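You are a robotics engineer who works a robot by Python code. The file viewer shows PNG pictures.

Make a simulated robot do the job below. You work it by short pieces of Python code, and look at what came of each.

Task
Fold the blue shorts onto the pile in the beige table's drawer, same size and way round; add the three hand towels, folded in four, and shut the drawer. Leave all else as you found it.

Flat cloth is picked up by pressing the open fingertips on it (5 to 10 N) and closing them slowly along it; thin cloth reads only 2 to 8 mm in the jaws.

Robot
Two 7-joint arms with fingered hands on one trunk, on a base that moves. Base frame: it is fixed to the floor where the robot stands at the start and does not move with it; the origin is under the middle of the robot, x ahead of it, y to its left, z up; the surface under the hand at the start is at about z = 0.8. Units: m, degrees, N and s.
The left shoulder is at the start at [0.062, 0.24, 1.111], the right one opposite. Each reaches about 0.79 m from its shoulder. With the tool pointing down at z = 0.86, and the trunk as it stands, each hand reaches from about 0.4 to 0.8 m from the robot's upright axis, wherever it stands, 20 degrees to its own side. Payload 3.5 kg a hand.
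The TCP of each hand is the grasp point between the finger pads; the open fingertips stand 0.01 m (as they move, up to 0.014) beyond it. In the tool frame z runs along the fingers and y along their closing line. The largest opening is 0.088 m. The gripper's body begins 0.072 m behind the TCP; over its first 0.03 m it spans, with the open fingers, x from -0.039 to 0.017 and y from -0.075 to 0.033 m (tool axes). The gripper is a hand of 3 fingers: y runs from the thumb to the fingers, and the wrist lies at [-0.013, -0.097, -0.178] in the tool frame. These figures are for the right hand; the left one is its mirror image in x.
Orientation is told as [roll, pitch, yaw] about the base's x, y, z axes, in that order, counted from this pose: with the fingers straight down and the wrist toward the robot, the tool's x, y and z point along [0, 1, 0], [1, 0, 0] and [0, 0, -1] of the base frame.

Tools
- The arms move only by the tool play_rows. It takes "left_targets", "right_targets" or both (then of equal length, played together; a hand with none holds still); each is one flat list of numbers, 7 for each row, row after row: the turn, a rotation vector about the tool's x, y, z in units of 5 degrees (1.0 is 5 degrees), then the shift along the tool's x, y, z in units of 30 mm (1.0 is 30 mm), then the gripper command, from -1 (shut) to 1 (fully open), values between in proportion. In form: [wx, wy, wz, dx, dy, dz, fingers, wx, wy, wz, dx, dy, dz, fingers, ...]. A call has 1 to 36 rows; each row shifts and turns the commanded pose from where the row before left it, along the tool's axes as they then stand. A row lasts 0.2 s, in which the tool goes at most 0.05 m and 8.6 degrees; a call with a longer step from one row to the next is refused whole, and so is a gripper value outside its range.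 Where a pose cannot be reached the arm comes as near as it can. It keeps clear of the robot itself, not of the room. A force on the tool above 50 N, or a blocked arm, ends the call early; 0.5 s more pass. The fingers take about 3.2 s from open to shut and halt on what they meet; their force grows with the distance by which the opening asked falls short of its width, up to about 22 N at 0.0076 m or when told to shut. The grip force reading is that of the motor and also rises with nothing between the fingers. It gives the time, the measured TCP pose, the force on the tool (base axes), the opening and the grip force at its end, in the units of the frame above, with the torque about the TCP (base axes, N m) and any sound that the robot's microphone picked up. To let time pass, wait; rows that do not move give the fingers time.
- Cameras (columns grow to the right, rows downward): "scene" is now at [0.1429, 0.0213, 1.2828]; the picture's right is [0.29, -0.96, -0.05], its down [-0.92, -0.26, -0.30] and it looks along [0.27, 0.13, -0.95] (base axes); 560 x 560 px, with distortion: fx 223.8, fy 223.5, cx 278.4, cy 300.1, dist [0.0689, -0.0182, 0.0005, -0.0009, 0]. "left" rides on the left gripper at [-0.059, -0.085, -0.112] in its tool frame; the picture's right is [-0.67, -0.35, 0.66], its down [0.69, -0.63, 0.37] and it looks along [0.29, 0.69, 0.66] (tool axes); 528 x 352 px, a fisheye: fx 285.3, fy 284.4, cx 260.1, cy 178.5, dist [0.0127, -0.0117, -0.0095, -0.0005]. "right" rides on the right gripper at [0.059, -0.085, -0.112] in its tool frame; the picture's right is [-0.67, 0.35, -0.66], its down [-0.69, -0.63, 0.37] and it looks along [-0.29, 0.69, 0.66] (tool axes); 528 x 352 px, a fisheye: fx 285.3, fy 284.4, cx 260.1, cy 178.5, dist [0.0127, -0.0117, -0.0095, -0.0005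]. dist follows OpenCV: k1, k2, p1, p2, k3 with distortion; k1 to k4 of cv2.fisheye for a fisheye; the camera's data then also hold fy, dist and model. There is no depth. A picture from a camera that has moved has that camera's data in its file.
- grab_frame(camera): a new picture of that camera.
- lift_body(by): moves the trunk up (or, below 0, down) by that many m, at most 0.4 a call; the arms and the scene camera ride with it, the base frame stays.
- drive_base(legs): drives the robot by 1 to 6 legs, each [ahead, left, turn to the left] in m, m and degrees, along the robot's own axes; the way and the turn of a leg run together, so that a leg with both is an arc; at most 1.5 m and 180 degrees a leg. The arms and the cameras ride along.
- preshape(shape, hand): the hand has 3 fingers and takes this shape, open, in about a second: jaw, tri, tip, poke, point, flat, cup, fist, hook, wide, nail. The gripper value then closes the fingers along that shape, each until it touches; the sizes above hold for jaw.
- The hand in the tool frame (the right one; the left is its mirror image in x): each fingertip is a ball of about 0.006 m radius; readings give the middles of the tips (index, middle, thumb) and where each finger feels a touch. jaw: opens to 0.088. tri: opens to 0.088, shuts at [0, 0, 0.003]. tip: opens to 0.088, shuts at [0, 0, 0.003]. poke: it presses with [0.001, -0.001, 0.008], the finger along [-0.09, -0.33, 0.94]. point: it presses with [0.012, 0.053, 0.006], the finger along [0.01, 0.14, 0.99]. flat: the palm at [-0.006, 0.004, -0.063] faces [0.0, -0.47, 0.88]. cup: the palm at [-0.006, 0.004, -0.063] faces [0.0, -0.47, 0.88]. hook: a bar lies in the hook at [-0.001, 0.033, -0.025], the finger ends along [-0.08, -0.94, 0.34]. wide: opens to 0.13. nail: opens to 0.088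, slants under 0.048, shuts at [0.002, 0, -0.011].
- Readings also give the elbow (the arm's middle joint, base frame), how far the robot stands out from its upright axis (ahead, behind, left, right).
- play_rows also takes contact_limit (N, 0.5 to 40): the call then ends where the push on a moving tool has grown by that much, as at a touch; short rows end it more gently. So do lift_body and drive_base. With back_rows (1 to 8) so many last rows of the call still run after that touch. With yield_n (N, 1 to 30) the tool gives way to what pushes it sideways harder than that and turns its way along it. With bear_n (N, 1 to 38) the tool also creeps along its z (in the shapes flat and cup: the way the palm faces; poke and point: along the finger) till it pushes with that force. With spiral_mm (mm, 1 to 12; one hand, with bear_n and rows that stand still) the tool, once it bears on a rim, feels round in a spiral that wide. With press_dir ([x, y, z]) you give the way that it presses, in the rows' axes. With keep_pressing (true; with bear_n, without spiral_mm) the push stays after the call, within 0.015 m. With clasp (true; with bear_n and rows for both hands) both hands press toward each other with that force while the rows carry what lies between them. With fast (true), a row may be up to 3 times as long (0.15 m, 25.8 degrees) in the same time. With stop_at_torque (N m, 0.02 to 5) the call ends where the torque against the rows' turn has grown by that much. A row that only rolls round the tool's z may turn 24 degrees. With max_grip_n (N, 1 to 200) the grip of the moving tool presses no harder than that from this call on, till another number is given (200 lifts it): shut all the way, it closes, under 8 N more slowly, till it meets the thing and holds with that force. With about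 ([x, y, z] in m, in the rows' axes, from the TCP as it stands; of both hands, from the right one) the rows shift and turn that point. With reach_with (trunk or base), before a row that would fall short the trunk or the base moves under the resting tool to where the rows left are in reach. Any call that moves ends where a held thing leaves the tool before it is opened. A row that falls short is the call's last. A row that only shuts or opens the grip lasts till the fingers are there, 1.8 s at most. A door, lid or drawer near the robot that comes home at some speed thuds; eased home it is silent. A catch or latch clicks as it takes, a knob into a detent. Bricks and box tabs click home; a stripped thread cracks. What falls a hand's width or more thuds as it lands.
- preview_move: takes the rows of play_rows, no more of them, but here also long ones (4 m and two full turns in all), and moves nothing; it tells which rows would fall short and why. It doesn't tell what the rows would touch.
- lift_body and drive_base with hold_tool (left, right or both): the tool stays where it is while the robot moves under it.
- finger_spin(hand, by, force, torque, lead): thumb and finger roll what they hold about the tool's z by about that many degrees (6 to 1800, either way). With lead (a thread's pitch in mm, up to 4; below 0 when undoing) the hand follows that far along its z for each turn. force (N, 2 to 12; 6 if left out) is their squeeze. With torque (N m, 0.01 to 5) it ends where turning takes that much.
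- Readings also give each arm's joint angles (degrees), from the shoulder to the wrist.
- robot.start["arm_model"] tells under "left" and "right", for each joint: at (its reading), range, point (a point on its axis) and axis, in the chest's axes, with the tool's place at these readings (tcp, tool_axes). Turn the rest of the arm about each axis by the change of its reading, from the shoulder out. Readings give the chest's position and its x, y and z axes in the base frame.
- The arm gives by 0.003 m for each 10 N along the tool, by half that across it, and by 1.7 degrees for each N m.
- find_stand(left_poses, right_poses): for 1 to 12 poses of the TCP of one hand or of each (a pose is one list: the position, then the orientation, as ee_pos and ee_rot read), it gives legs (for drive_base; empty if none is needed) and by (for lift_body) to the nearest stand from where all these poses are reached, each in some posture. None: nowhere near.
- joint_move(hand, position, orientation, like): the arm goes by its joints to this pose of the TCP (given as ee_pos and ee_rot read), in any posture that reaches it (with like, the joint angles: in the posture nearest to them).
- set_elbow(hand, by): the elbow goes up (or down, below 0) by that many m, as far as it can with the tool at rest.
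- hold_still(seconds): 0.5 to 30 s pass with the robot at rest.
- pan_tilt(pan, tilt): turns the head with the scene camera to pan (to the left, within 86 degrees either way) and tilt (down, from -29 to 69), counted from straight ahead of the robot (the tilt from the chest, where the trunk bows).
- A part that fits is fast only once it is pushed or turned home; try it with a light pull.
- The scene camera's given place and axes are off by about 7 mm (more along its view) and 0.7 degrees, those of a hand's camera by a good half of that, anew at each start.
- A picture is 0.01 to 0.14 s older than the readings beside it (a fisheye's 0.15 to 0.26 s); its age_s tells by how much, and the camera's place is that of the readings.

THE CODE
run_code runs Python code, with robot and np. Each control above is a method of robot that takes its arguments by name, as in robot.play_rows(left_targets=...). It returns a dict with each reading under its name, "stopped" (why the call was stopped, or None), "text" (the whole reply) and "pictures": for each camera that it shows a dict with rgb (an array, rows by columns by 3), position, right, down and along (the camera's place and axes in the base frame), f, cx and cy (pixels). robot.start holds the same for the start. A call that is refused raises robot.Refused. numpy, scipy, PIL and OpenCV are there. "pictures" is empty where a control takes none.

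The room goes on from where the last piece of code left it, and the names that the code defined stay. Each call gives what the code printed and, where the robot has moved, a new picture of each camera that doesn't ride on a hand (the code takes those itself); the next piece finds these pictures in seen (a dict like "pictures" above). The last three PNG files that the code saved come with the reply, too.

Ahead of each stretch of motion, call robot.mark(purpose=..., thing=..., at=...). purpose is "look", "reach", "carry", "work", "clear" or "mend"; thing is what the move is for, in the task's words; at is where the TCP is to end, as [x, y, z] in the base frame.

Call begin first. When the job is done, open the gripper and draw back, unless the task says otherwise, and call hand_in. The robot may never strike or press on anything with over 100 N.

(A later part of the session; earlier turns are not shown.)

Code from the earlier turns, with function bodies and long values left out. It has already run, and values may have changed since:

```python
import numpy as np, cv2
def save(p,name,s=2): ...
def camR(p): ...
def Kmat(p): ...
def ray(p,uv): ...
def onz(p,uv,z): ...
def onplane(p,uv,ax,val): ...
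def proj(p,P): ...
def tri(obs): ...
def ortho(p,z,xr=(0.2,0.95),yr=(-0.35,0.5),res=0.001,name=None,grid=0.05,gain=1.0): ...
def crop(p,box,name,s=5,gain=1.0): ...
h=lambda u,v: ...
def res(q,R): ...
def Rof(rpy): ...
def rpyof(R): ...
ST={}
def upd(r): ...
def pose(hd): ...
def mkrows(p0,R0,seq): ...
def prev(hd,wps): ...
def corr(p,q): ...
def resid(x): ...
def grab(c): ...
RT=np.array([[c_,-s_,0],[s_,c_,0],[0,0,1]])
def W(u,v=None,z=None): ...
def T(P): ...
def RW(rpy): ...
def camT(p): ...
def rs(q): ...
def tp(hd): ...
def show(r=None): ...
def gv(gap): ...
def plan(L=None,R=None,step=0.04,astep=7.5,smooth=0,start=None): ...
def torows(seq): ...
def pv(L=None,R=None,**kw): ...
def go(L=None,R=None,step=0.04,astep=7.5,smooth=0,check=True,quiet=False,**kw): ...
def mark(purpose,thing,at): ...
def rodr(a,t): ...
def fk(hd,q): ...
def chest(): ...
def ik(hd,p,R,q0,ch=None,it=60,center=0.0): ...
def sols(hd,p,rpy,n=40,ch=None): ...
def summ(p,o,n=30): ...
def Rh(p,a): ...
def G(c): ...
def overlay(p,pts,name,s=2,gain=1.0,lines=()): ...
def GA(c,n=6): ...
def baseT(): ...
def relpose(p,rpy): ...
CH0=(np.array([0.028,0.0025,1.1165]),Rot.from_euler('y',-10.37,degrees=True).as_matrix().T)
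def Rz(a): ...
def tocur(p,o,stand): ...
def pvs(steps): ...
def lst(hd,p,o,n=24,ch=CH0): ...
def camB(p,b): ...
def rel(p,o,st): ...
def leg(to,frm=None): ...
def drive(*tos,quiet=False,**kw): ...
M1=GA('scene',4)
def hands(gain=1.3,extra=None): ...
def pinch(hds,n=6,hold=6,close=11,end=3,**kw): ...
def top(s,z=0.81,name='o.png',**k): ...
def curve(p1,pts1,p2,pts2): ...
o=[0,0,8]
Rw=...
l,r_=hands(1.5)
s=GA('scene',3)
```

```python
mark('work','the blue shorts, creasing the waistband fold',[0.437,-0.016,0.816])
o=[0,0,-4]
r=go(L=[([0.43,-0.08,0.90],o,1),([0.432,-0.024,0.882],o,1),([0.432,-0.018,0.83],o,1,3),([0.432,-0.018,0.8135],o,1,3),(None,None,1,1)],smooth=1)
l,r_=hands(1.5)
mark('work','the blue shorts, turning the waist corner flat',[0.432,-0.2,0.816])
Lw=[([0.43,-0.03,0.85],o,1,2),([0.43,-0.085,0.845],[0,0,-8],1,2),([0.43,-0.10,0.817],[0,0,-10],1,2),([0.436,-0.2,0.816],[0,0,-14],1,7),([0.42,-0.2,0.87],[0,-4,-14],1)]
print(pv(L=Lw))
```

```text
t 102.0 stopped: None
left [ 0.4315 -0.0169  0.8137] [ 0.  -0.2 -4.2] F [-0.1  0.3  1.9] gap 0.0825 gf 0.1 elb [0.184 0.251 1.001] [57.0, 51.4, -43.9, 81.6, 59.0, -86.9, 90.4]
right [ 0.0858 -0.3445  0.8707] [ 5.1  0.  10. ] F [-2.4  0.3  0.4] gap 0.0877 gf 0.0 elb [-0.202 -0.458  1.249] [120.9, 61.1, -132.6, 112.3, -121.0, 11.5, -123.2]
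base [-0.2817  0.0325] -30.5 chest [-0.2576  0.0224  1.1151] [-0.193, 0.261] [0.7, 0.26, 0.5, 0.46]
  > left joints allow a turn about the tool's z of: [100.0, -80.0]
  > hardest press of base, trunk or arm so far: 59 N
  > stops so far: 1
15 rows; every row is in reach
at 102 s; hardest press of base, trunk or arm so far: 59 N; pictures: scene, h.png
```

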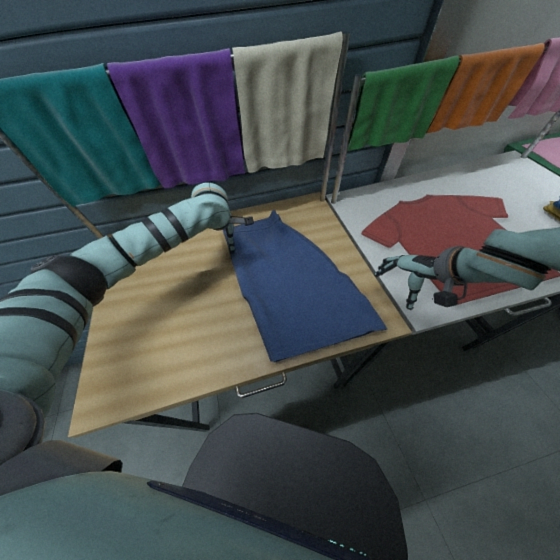

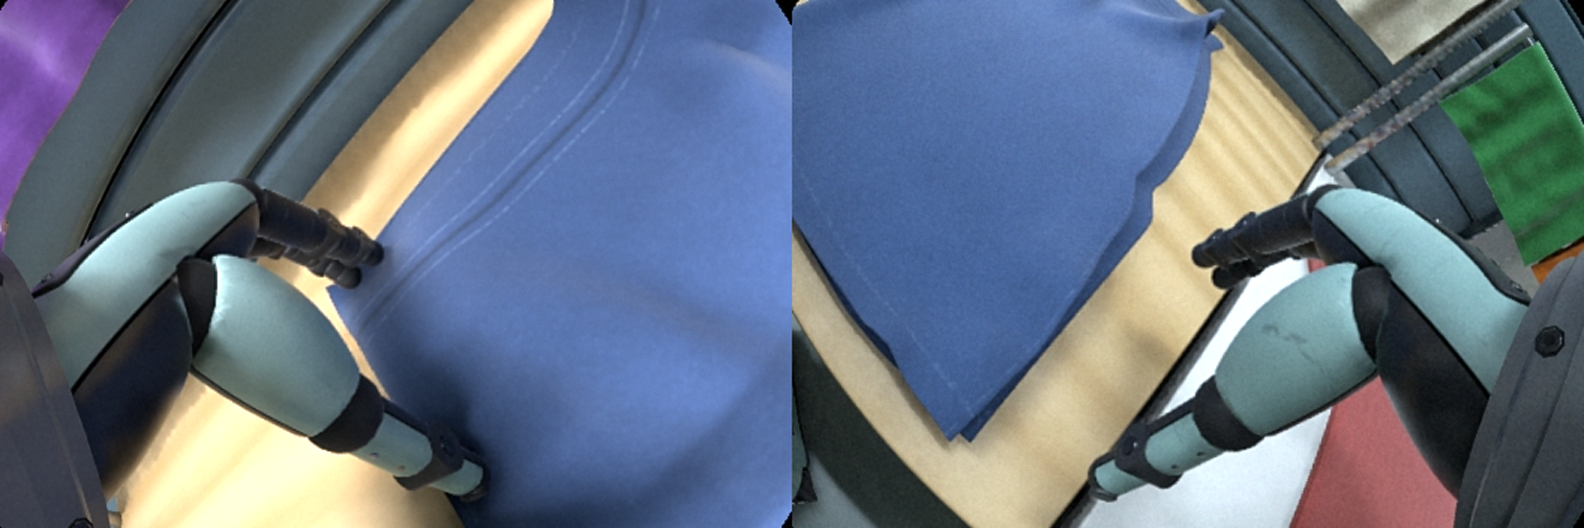

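```python
r=go(L=Lw)
l,r_=hands(1.5); s=GA('scene',3); top(s)
```

```text
t 105.5 stopped: None
left [ 0.4207 -0.2002  0.8705] [ -0.1  -4.  -14. ] F [-0.5  0.2 -2.3] gap 0.0818 gf 0.2 elb [0.184 0.097 1.034] [77.6, 28.9, -49.5, 57.2, 55.0, -84.1, 82.9]
right [ 0.0856 -0.345   0.8706] [ 5.1  0.  10.1] F [-2.9 -0.5 -0.7] gap 0.0877 gf 0.0 elb [-0.202 -0.458  1.249] [121.3, 61.2, -132.8, 112.6, -120.9, 11.5, -123.3]
base [-0.2817  0.0325] -30.5 chest [-0.2573  0.0215  1.1138] [-0.193, 0.261] [0.78, 0.26, 0.36, 0.46]
  > left joints allow a turn about the tool's z of: [70.0, -40.0]
  > hardest press of base, trunk or arm so far: 59 N
  > stops so far: 1
at 106 s; hardest press of base, trunk or arm so far: 59 N; pictures: scene, h.png, o.png
```

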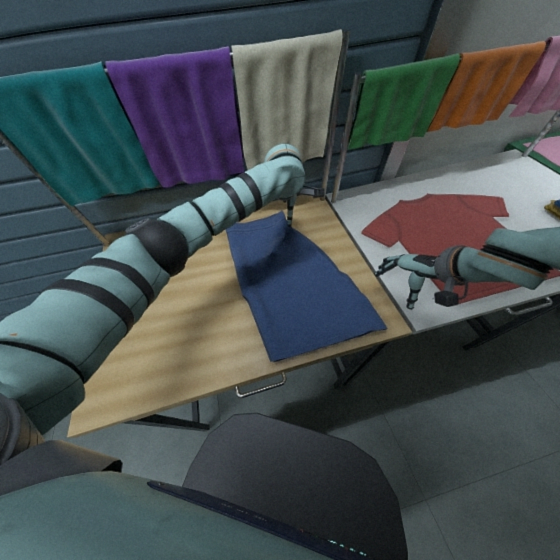

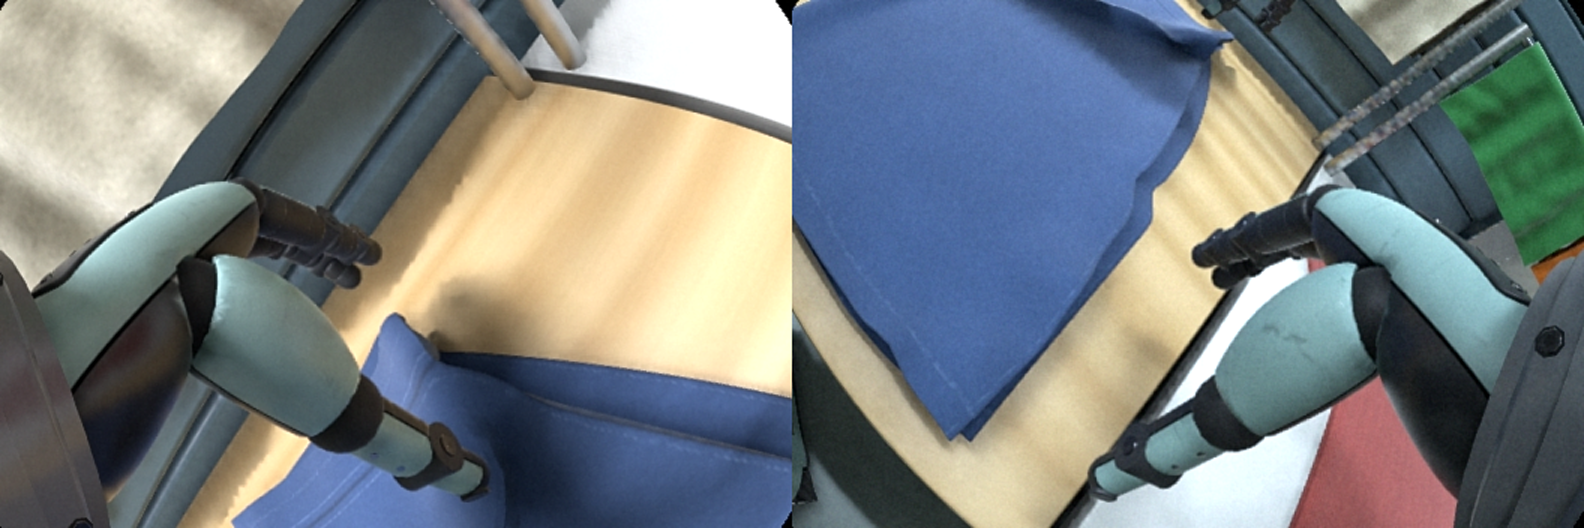

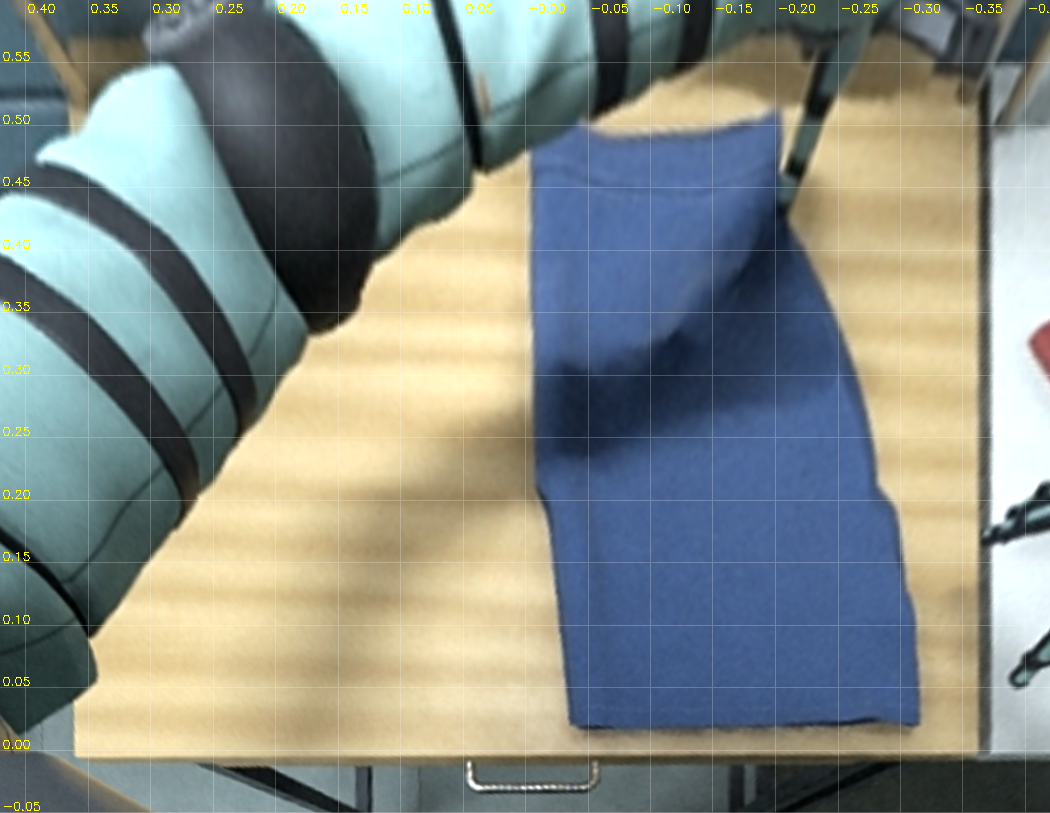

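```python
s3=[-0.45,-0.07,0]
pt,ot=rel([0.20,-0.255,0.95],[0,0,0],s3)
q0=np.array(ST['right_joint angles'])
for like in ([61,35,-35,70,55,-85,60],[75,45,-60,70,65,-75,75]):
    q1,e,P=ik('right',pt,Rof(ot),like,CH0); print(np.round(q1),e,P[3])
    for t in np.linspace(0,1,9):
        x,Q,Pj,A=fk('right',q0+(q1-q0)*t); x=CH0[1]@x+CH0[0]; print('  ',np.round(x,3),np.round((CH0[1]@Q)[:,2],2))
# chest rear edge
for z in (1.15,1.2):
    P=onz(M1,[h(835,880),h(870,930),h(940,1100)],z); print((P-[-0.2735,0.2803,0])@Rz(-30.4))
```

```text
[  66.   39.  -28.   85.   71. -106.   71.] 5.9645887995797224e-05 [ 0.3416 -0.3548  1.0131]
   [ 0.507 -0.141  0.878] [-0.05  0.07 -1.  ]
   [ 0.505 -0.024  0.94 ] [-0.26  0.66 -0.7 ]
   [0.531 0.045 1.041] [-0.21  0.98 -0.05]
   [0.585 0.046 1.136] [0.13 0.8  0.59]
   [ 0.651 -0.011  1.182] [0.56 0.24 0.79]
   [ 0.702 -0.089  1.162] [ 0.83 -0.35  0.44]
   [ 0.717 -0.152  1.092] [ 0.76 -0.61 -0.22]
   [ 0.696 -0.182  1.011] [ 0.42 -0.44 -0.79]
   [ 0.65  -0.185  0.95 ] [-0. -0. -1.]
[ 80.  53. -56.  86.  80. -87.  76.] 2.5622786445392942e-05 [ 0.3434 -0.3911  1.093 ]
   [ 0.507 -0.141  0.878] [-0.05  0.07 -1.  ]
   [ 0.514 -0.052  0.931] [-0.24  0.65 -0.72]
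   [ 0.552 -0.001  1.012] [-0.1   0.99 -0.13]
   [ 0.614 -0.006  1.086] [0.29 0.85 0.43]
   [ 0.675 -0.057  1.121] [0.72 0.33 0.61]
   [ 0.716 -0.124  1.105] [ 0.92 -0.25  0.3 ]
   [ 0.721 -0.176  1.051] [ 0.79 -0.54 -0.29]
   [ 0.695 -0.195  0.991] [ 0.42 -0.41 -0.81]
   [ 0.65  -0.185  0.95 ] [ 0.  0. -1.]
[[-0.0576 -0.1769  1.15  ]
 [-0.0639 -0.1613  1.15  ]
 [-0.0641 -0.119   1.15  ]]
[[-0.0182 -0.1527  1.2   ]
 [-0.0228 -0.1414  1.2   ]
 [-0.023  -0.1108  1.2   ]]
at 106 s; hardest press of base, trunk or arm so far: 59 N; pictures: none, as the robot has not moved
```

```python
mark('reach','the blue shorts',[0.22,-0.255,0.9])
r=drive(s3,quiet=True)
def jmove(hd,p,o,like):
    Q=RT@(Rof(o) if np.ndim(o)==1 else o)
    r=upd(robot.joint_move(hand=hd,position=[float(x) for x in W(p)],orientation=[float(x) for x in rpyof(Q)],like=[float(x) for x in like])); show(r); return r
r=jmove('right',[0.19,-0.255,0.93],[0,0,0],[64,39,-30,82,68,-100,71])
upd(robot.pan_tilt(pan=0,tilt=45))
l,r_=hands(1.5); s=GA('scene',4); top(s,z=0.805)
```

```text
t 112.6 stopped: None
left [0.273  0.0907 0.8706] [-0.1 -3.9 17. ] F [-0.5 -1.7 -0.4] gap 0.0818 gf 0.0 elb [-0.083  0.223  1.034] [77.7, 28.9, -49.3, 57.3, 55.2, -84.3, 82.9]
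right [ 0.1895 -0.2551  0.9294] [ 0.1  0.1 -0.1] F [-2.2  0.   0.5] gap 0.0877 gf 0.1 elb [-0.116 -0.439  1.006] [64.0, 41.9, -30.3, 90.4, 71.6, -104.7, 73.9]
base [-0.4531 -0.069 ] 0.5 chest [-0.4219 -0.069   1.1132] [-0.193, 0.262] [0.78, 0.26, 0.36, 0.45]
  > hardest press of base, trunk or arm so far: 59 N
  > stops so far: 1
at 115 s; hardest press of base, trunk or arm so far: 59 N; pictures: scene, h.png, o.png
```

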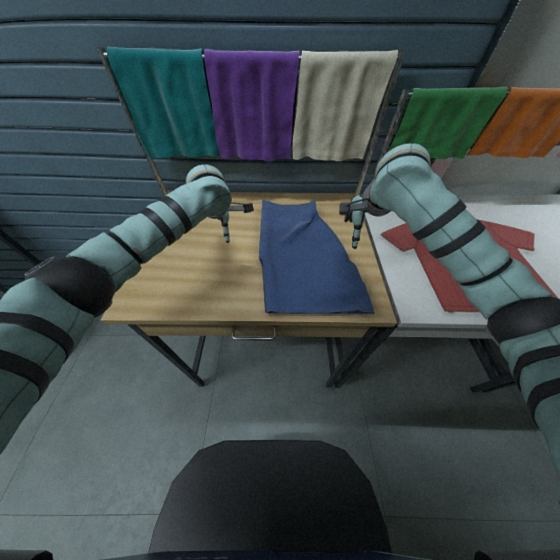

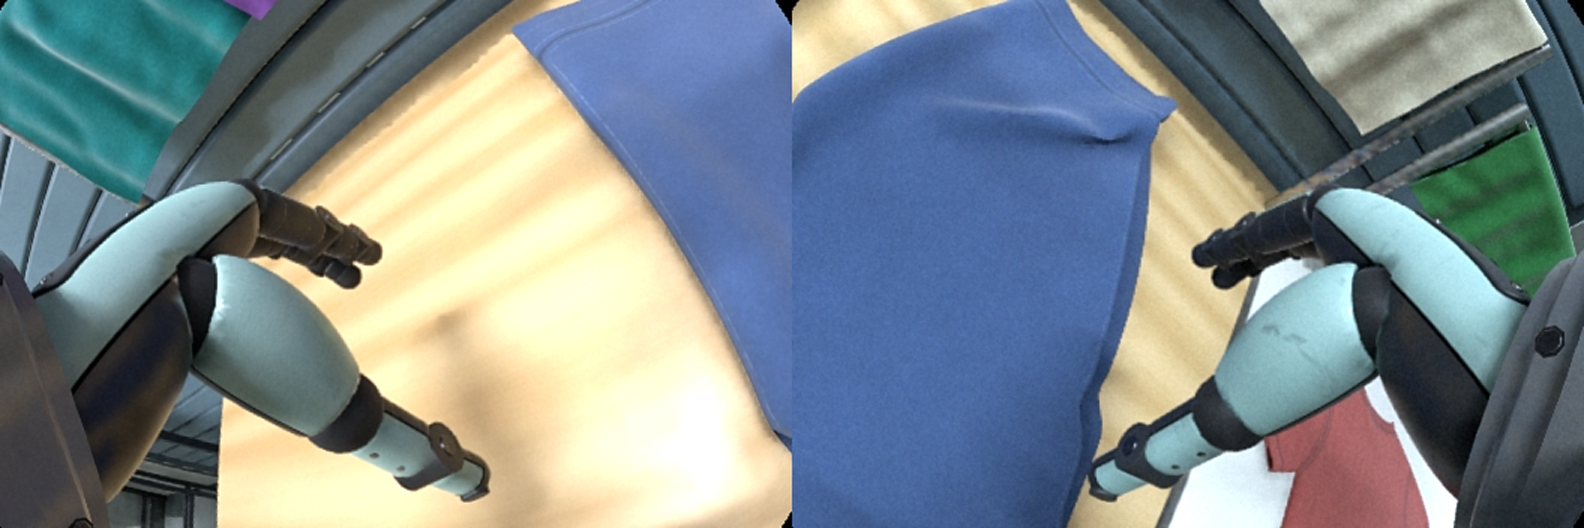

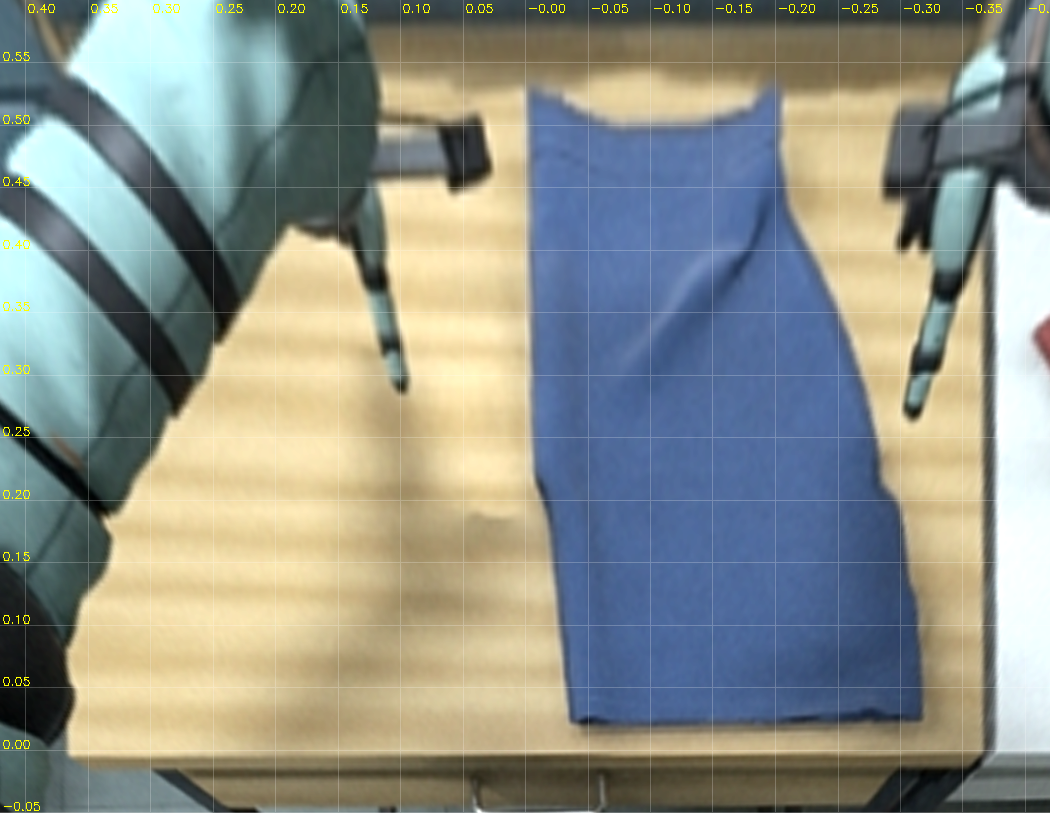

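```python
o=[0,0,0]
PL=np.array([0.22,-0.048,0.822]); PR=np.array([0.22,-0.243,0.822])
Lw=[(PL+[0,0.01,0.035],o,1),(PL,o,1,3)]; Rw=[(PR+[0,0,0.035],o,1),(PR,o,1,3)]
print(pv(L=Lw+[([0.2,-0.048,1.1],o,1),([0.2,0.125,1.1],o,1),([-0.03,0.125,0.82],o,1)],R=Rw+[([0.2,-0.243,1.1],o,1),([0.2,-0.07,1.1],o,1),([-0.03,-0.07,0.82],o,1)]))
mark('reach','the blue shorts, crotch line',PL)
r=go(L=Lw,R=Rw,smooth=1,quiet=True)
mark('work','the blue shorts, pinching the crotch line',PL-[0,0,0.01])
r=pinch(['left','right'],n=8,hold=4,close=16,end=3)
l,r_=hands(1.5)
```

```text
29 rows; every row is in reach
t 129.2 stopped: None
left [ 0.22   -0.0489  0.8123] [-0.1 -0.2  0. ] F [-0.3 -1.8  7.3] gap 0.01 gf 22.5 elb [-0.088  0.161  1.005] [76.2, 16.5, -54.4, 56.5, 53.5, -78.4, 76.9]
right [ 0.2203 -0.2431  0.814 ] [ 0.  -0.2  0. ] F [-0.4  0.1  8.3] gap 0.0081 gf 21.7 elb [-0.123 -0.406  0.965] [59.7, 33.6, -35.9, 74.0, 54.2, -82.0, 62.4]
base [-0.453 -0.069] 0.5 chest [-0.4246 -0.0695  1.1135] [-0.193, 0.262] [0.72, 0.26, 0.31, 0.42]
  > left_mean force: [-0.74, -0.82, 6.98]
  > right_mean force: [-2.27, -0.73, 7.24]
  > left joints allow a turn about the tool's z of: [60.0, -40.0]
  > right joints allow a turn about the tool's z of: [80.0, -70.0]
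  > hardest press of base, trunk or arm so far: 59 N
  > stops so far: 1
at 129 s; hardest press of base, trunk or arm so far: 59 N; pictures: scene, h.png
```

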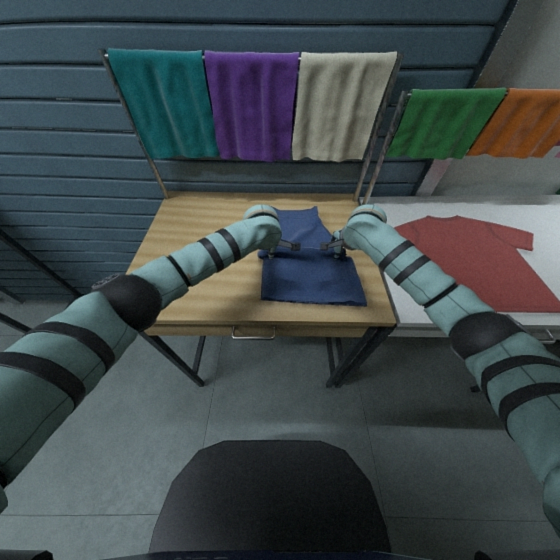

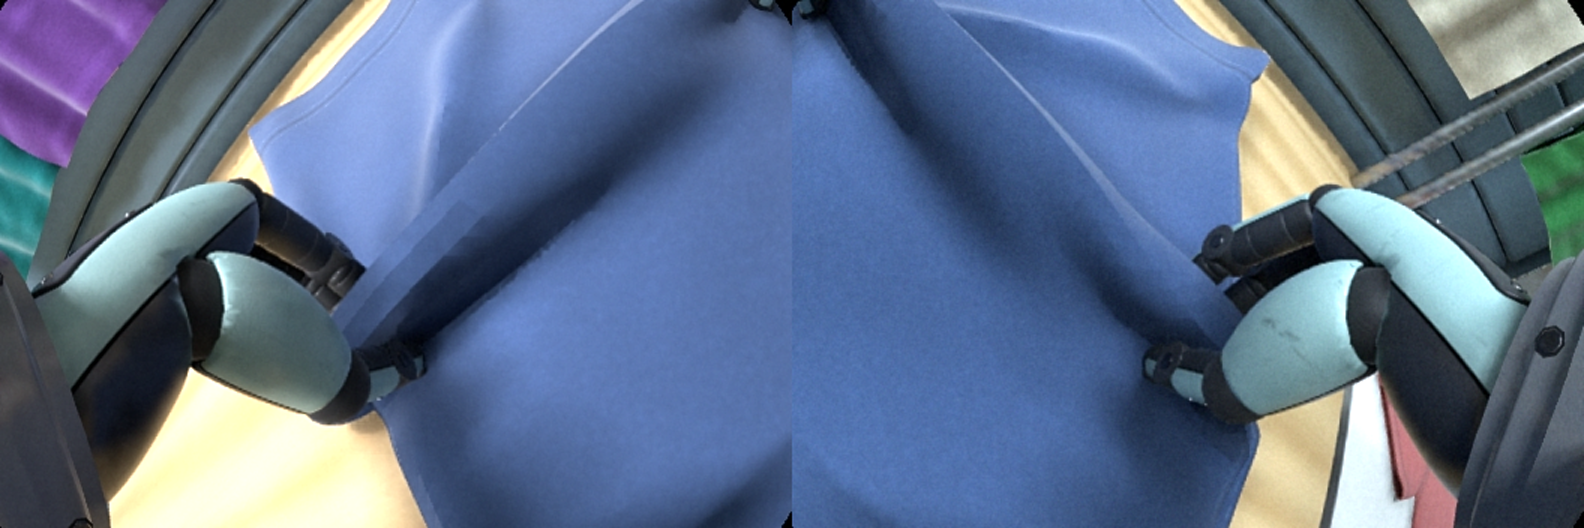

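```python
s=G('scene'); top(s,z=0.805,name='o0.png')
mark('work','the blue shorts, lifting them at the cross fold',[0.22,-0.048,0.93])
r=go(L=[([0.22,-0.048,0.835],o,-1,3),([0.22,-0.048,0.93],o,-1)],R=[([0.22,-0.243,0.835],o,-1,3),([0.22,-0.243,0.93],o,-1)],step=0.025)
l,r_=hands(1.5); s=G('scene'); crop(s,(200,150,420,340),'c.png',s=5,gain=1.8)
```

```text
t 131.2 stopped: None
left [ 0.2207 -0.0472  0.9262] [0.  0.  0.1] F [-0.8 -0.3 -2.8] gap 0.0096 gf 22.3 elb [-0.074  0.171  1.049] [83.2, 20.3, -46.6, 64.8, 64.6, -96.7, 80.3]
right [ 0.2204 -0.2435  0.9254] [ 0.   0.1 -0.1] F [-2.5 -0.6 -1. ] gap 0.0067 gf 22.0 elb [-0.102 -0.412  1.01 ] [67.6, 37.0, -30.4, 80.5, 67.3, -100.6, 68.3]
base [-0.4531 -0.069 ] 0.5 chest [-0.4215 -0.0694  1.1132] [-0.193, 0.262] [0.72, 0.26, 0.31, 0.42]
  > left joints allow a turn about the tool's z of: [70.0, -50.0]
  > right joints allow a turn about the tool's z of: [90.0, -80.0]
  > hardest press of base, trunk or arm so far: 59 N
  > stops so far: 1
at 131 s; hardest press of base, trunk or arm so far: 59 N; pictures: scene, o0.png, h.png, c.png
```

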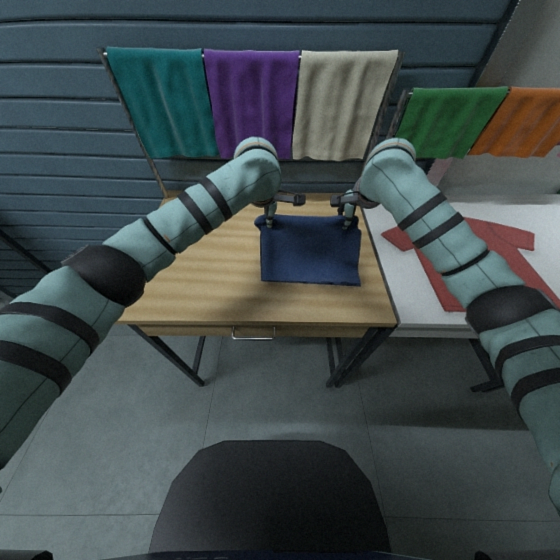

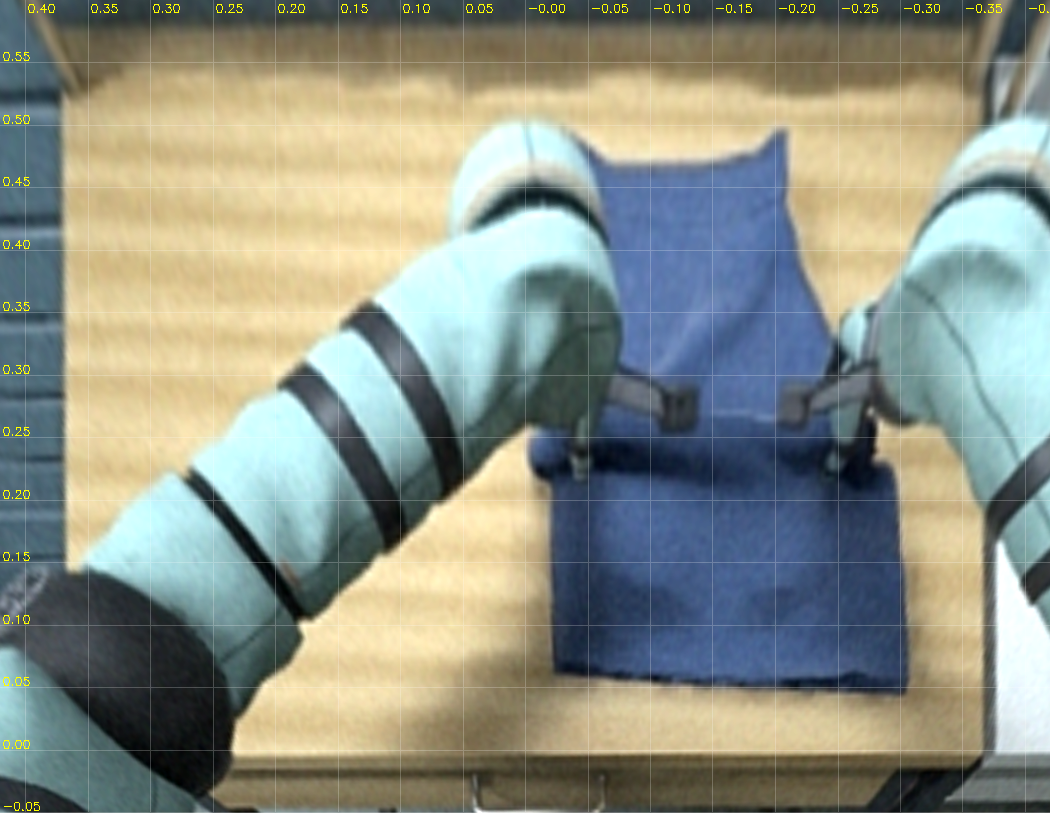

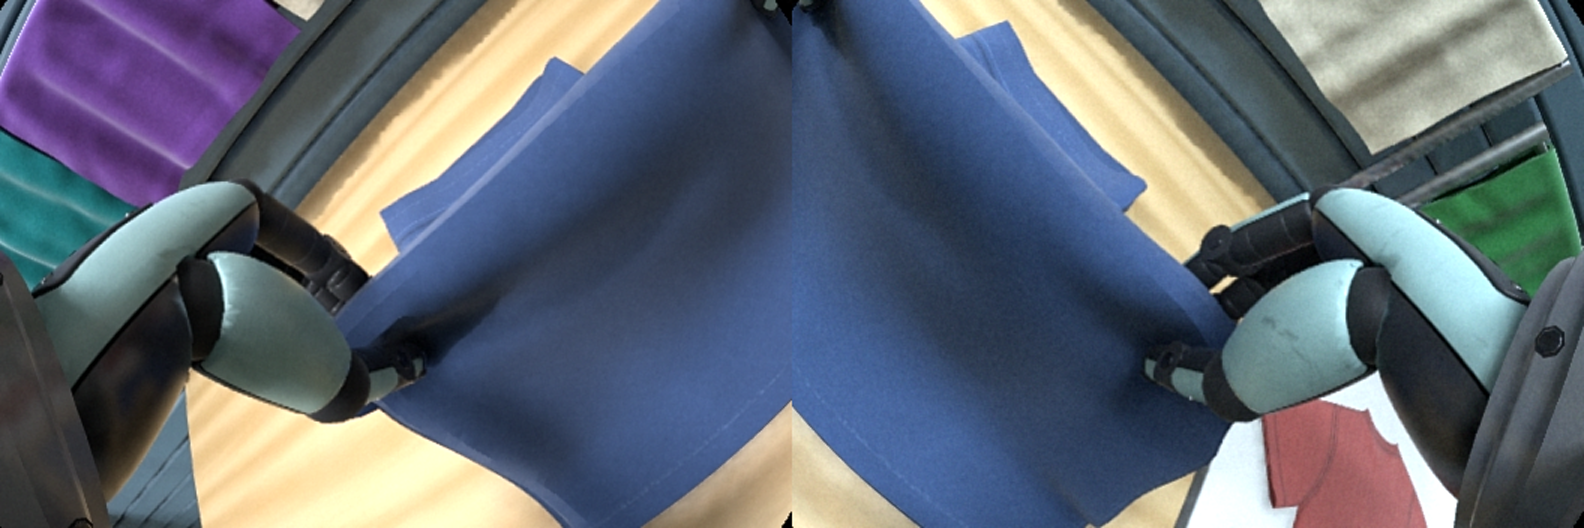

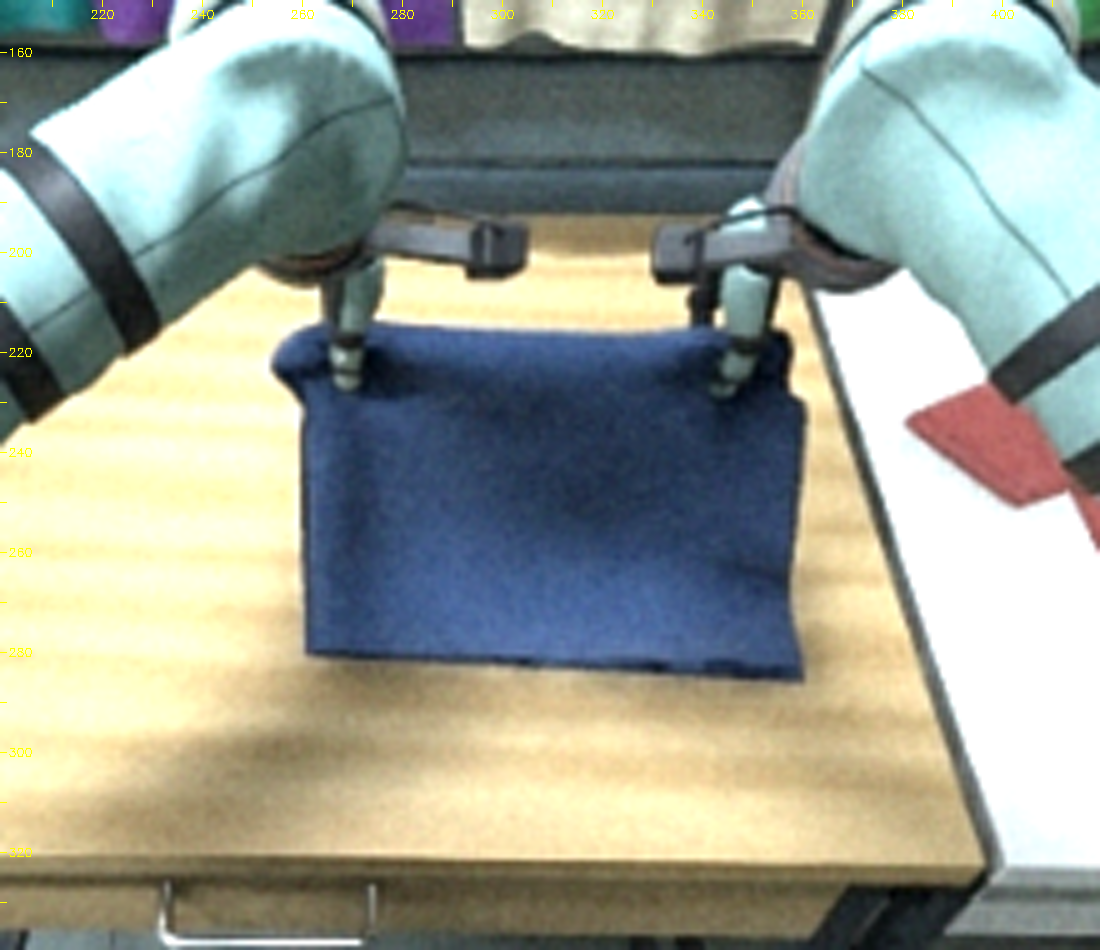

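```python
mark('carry','the blue shorts, to the table edge above the pile',[0.26,0.128,1.08])
r=go(L=[([0.225,-0.045,1.03],o,-1),([0.26,0.028,1.08],[0,-12,0],-1)],R=[([0.225,-0.24,1.03],o,-1),([0.26,-0.168,1.08],[0,-12,0],-1)],step=0.03,smooth=1,quiet=True)
r=drive([-0.46,0.03,0])
l,r_=hands(1.5); s=G('scene'); crop(s,(170,80,390,340),'c.png',s=4,gain=1.8)
```

```text
[[-0.0065, 0.099, -0.5]] dt 1.8
t 135.4 stopped: None
left [0.2542 0.1224 1.079 ] [ -0.  -11.7  -0.6] F [-1.8 -1.7 -1.3] gap 0.0096 gf 21.9 elb [-0.074  0.312  1.116] [91.4, 31.6, -39.6, 67.9, 67.4, -97.6, 71.8]
right [ 0.2519 -0.0732  1.0805] [ -0.2 -12.   -0.5] F [-3.5  0.4 -1.3] gap 0.0067 gf 21.9 elb [-0.074 -0.25   1.096] [87.6, 30.1, -31.6, 70.4, 63.5, -103.0, 71.1]
base [-0.4612  0.0276] 0.3 chest [-0.429   0.0306  1.1145] [-0.193, 0.261] [0.75, 0.26, 0.36, 0.36]
  > hardest press of base, trunk or arm so far: 59 N
  > stops so far: 1
at 136 s; hardest press of base, trunk or arm so far: 59 N; pictures: scene, h.png, c.png
```

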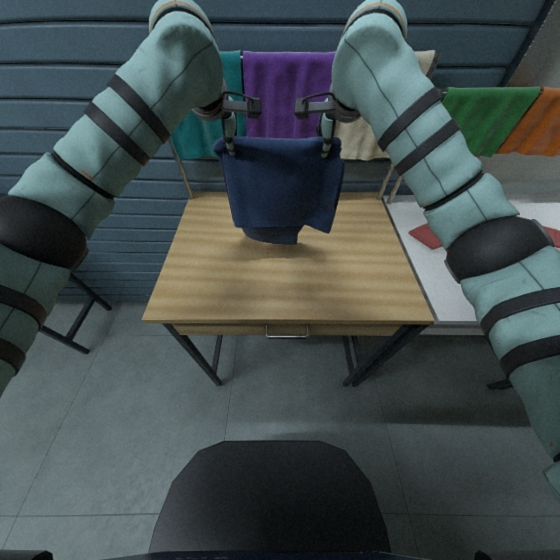

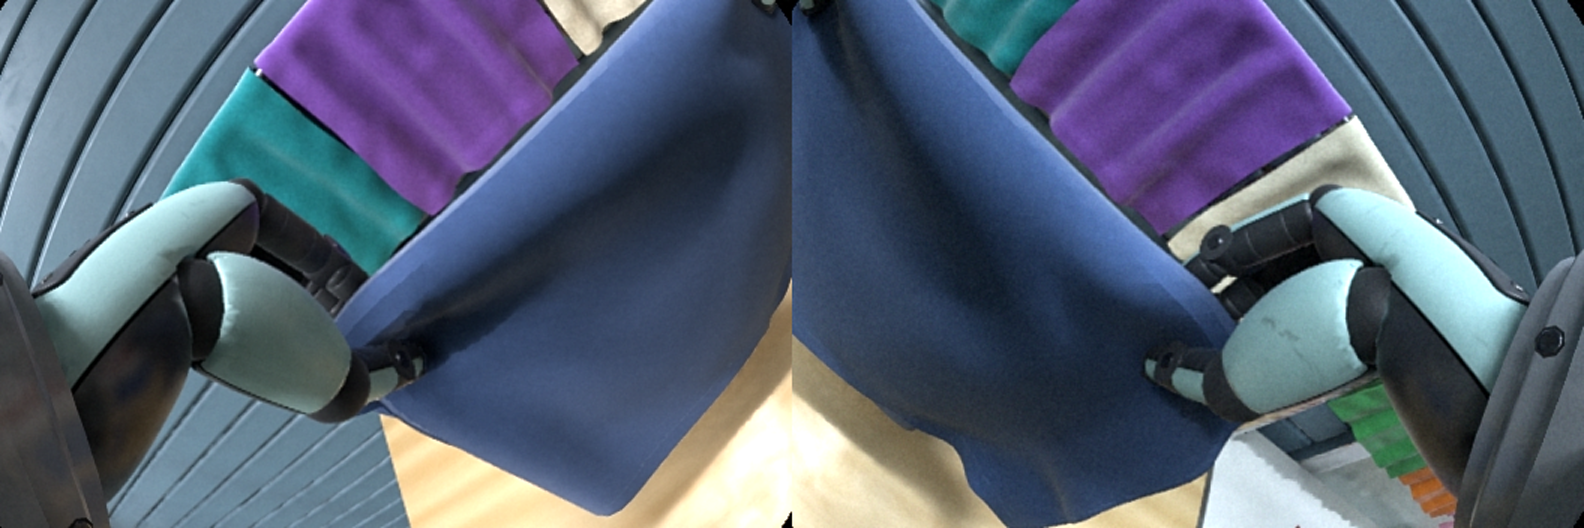

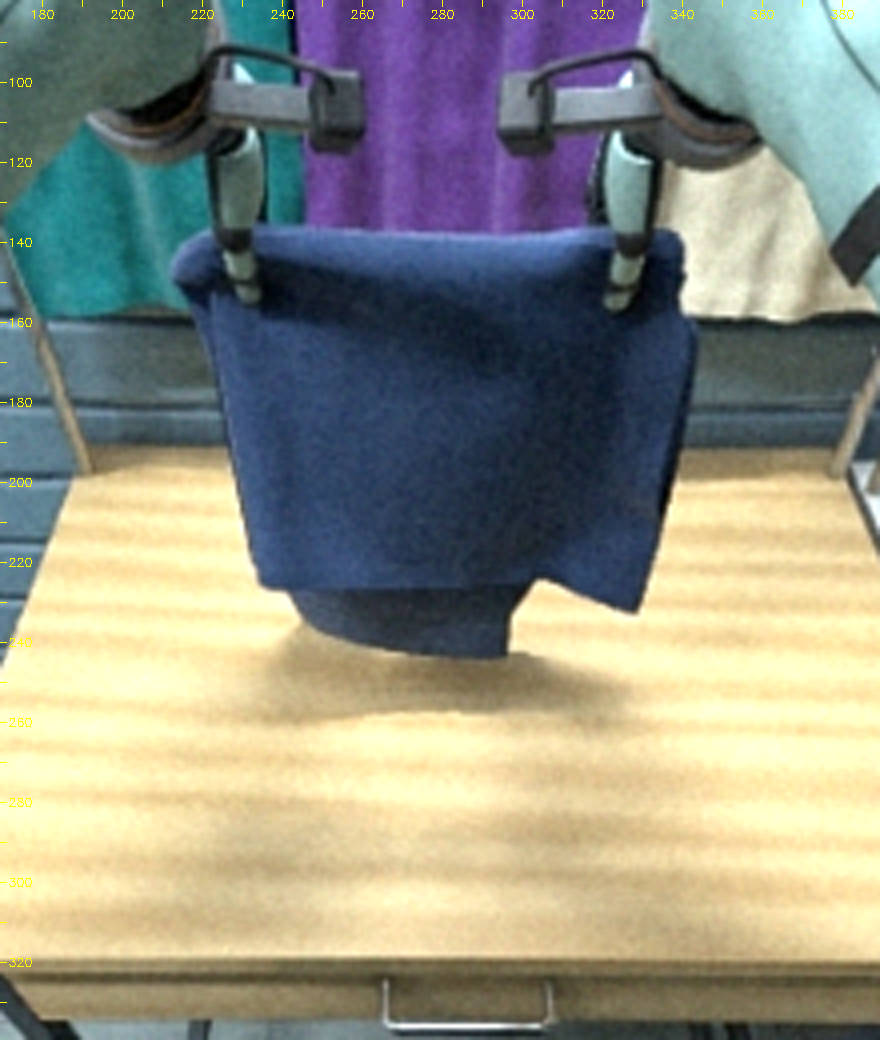

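```python
pts=[(0.285,1.04,-12),(0.21,0.968,-18),(0.13,0.935,-24),(0.04,0.868,-30),(-0.003,0.824,-35)]
Lw=[([u,0.127,z],[0,p,0],-1) for u,z,p in pts]; Rw=[([u,-0.07,z],[0,p,0],-1) for u,z,p in pts]
mark('work','the blue shorts, laying the cross fold',[-0.003,0.127,0.824])
r=go(L=Lw,R=Rw,step=0.025,smooth=1)
l,r_=hands(1.5); s=GA('scene',3); top(s)
```

```text
t 140.8 stopped: None
left [-0.0038  0.1262  0.8245] [  0.1 -35.2  -0.1] F [ 0.3 -1.5  0.5] gap 0.0096 gf 22.0 elb [-0.231  0.422  0.899] [38.5, 40.0, -66.2, 129.1, 2.7, -106.4, 114.7]
right [-0.0038 -0.0704  0.8245] [  0.1 -35.   -0.2] F [-3.1  0.7  0.2] gap 0.0063 gf 22.3 elb [-0.256 -0.359  0.88 ] [31.9, 38.0, -59.7, 129.6, -1.6, -101.2, 106.8]
base [-0.4611  0.0275] 0.3 chest [-0.4315  0.0301  1.1145] [-0.193, 0.261] [0.48, 0.26, 0.46, 0.46]
  > left joints allow a turn about the tool's z of: [140.0, -70.0]
  > right joints allow a turn about the tool's z of: [70.0, -140.0]
  > hardest press of base, trunk or arm so far: 59 N
  > stops so far: 1
at 141 s; hardest press of base, trunk or arm so far: 59 N; pictures: scene, h.png, o.png
```

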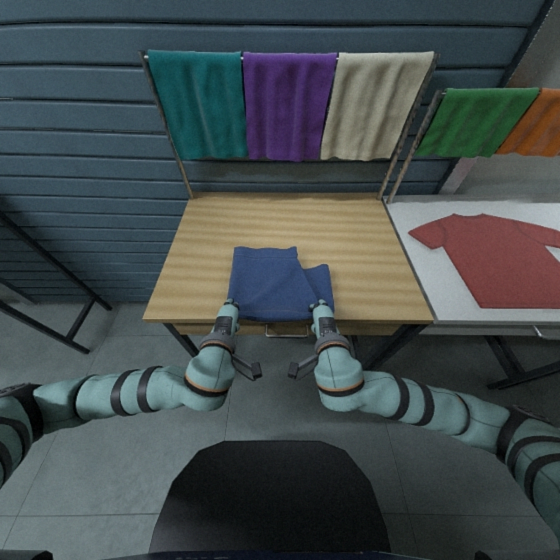

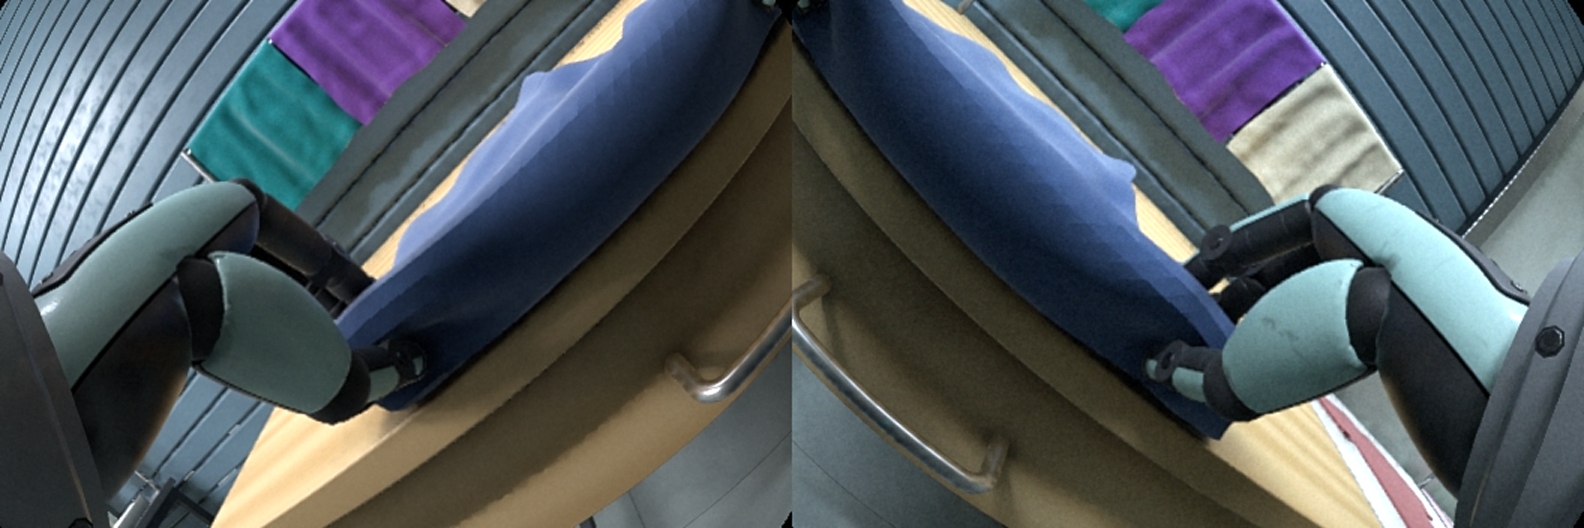

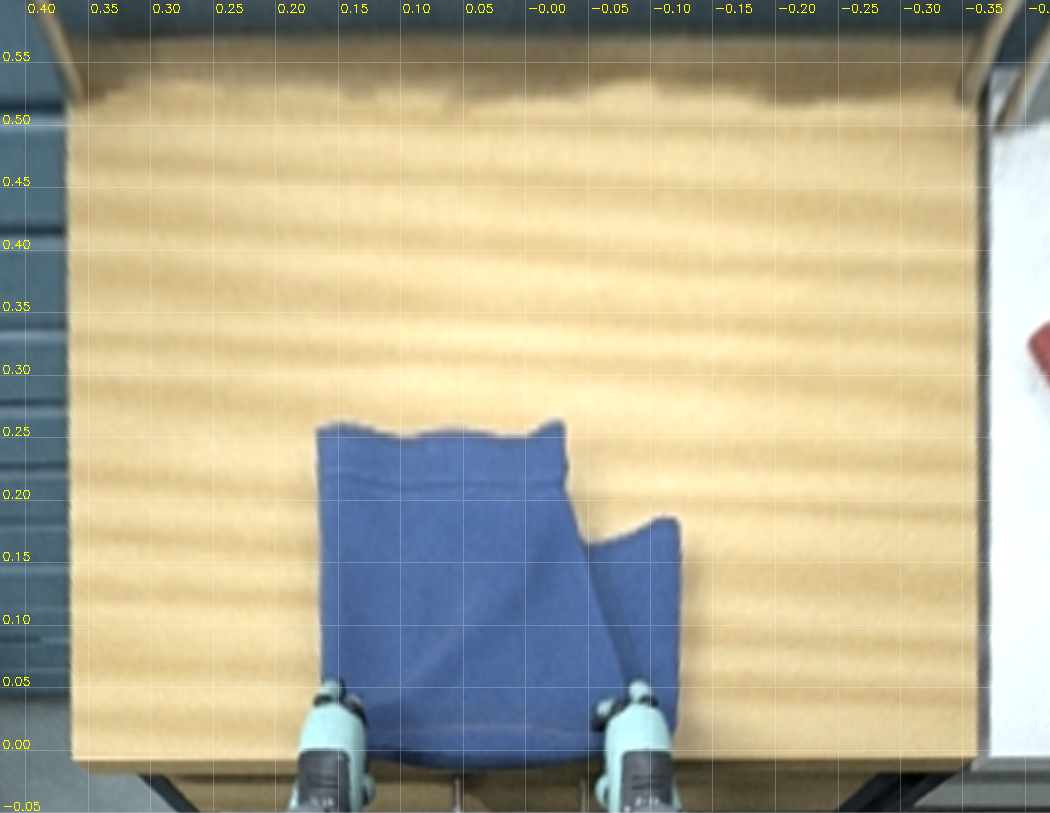

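```python
o=[0,-40,0]
mark('clear','the blue shorts',[-0.06,0.127,0.87])
def both(pts,vl,vr): return dict(L=[([u,vl,z],o_,g)+tuple(n) for u,z,o_,g,*n in pts],R=[([u,vr,z],o_,g)+tuple(n) for u,z,o_,g,*n in pts])
r=go(**both([(-0.012,0.816,o,-1,2),(-0.012,0.816,o,gv(0.05),3),(-0.055,0.85,[0,-35,0],gv(0.05),3)],0.127,-0.07))
l,r_=hands(1.5); s=GA('scene',3); top(s); crop(s,(210,230,360,345),'c.png',s=7,gain=2)
```

```text
t 144.4 stopped: None
left [-0.0549  0.1273  0.8495] [ -0.2 -35.2  -0. ] F [ 0.5 -2.  -1.7] gap 0.0496 gf 0.1 elb [-0.256  0.422  0.881] [33.1, 38.5, -66.7, 139.4, 2.2, -116.2, 113.0]
right [-0.0552 -0.0707  0.8495] [ -0.1 -35.1   0.3] F [-3.8  0.5  0. ] gap 0.0511 gf 0.0 elb [-0.283 -0.358  0.866] [26.7, 36.7, -61.2, 139.9, -2.8, -110.1, 104.6]
base [-0.4611  0.0275] 0.3 chest [-0.4323  0.0301  1.1146] [-0.193, 0.261] [0.44, 0.26, 0.46, 0.46]
  > left joints allow a turn about the tool's z of: [140.0, -70.0]
  > right joints allow a turn about the tool's z of: [60.0, -300.0]
  > hardest press of base, trunk or arm so far: 59 N
  > stops so far: 1
at 144 s; hardest press of base, trunk or arm so far: 59 N; pictures: scene, h.png, o.png, c.png
```

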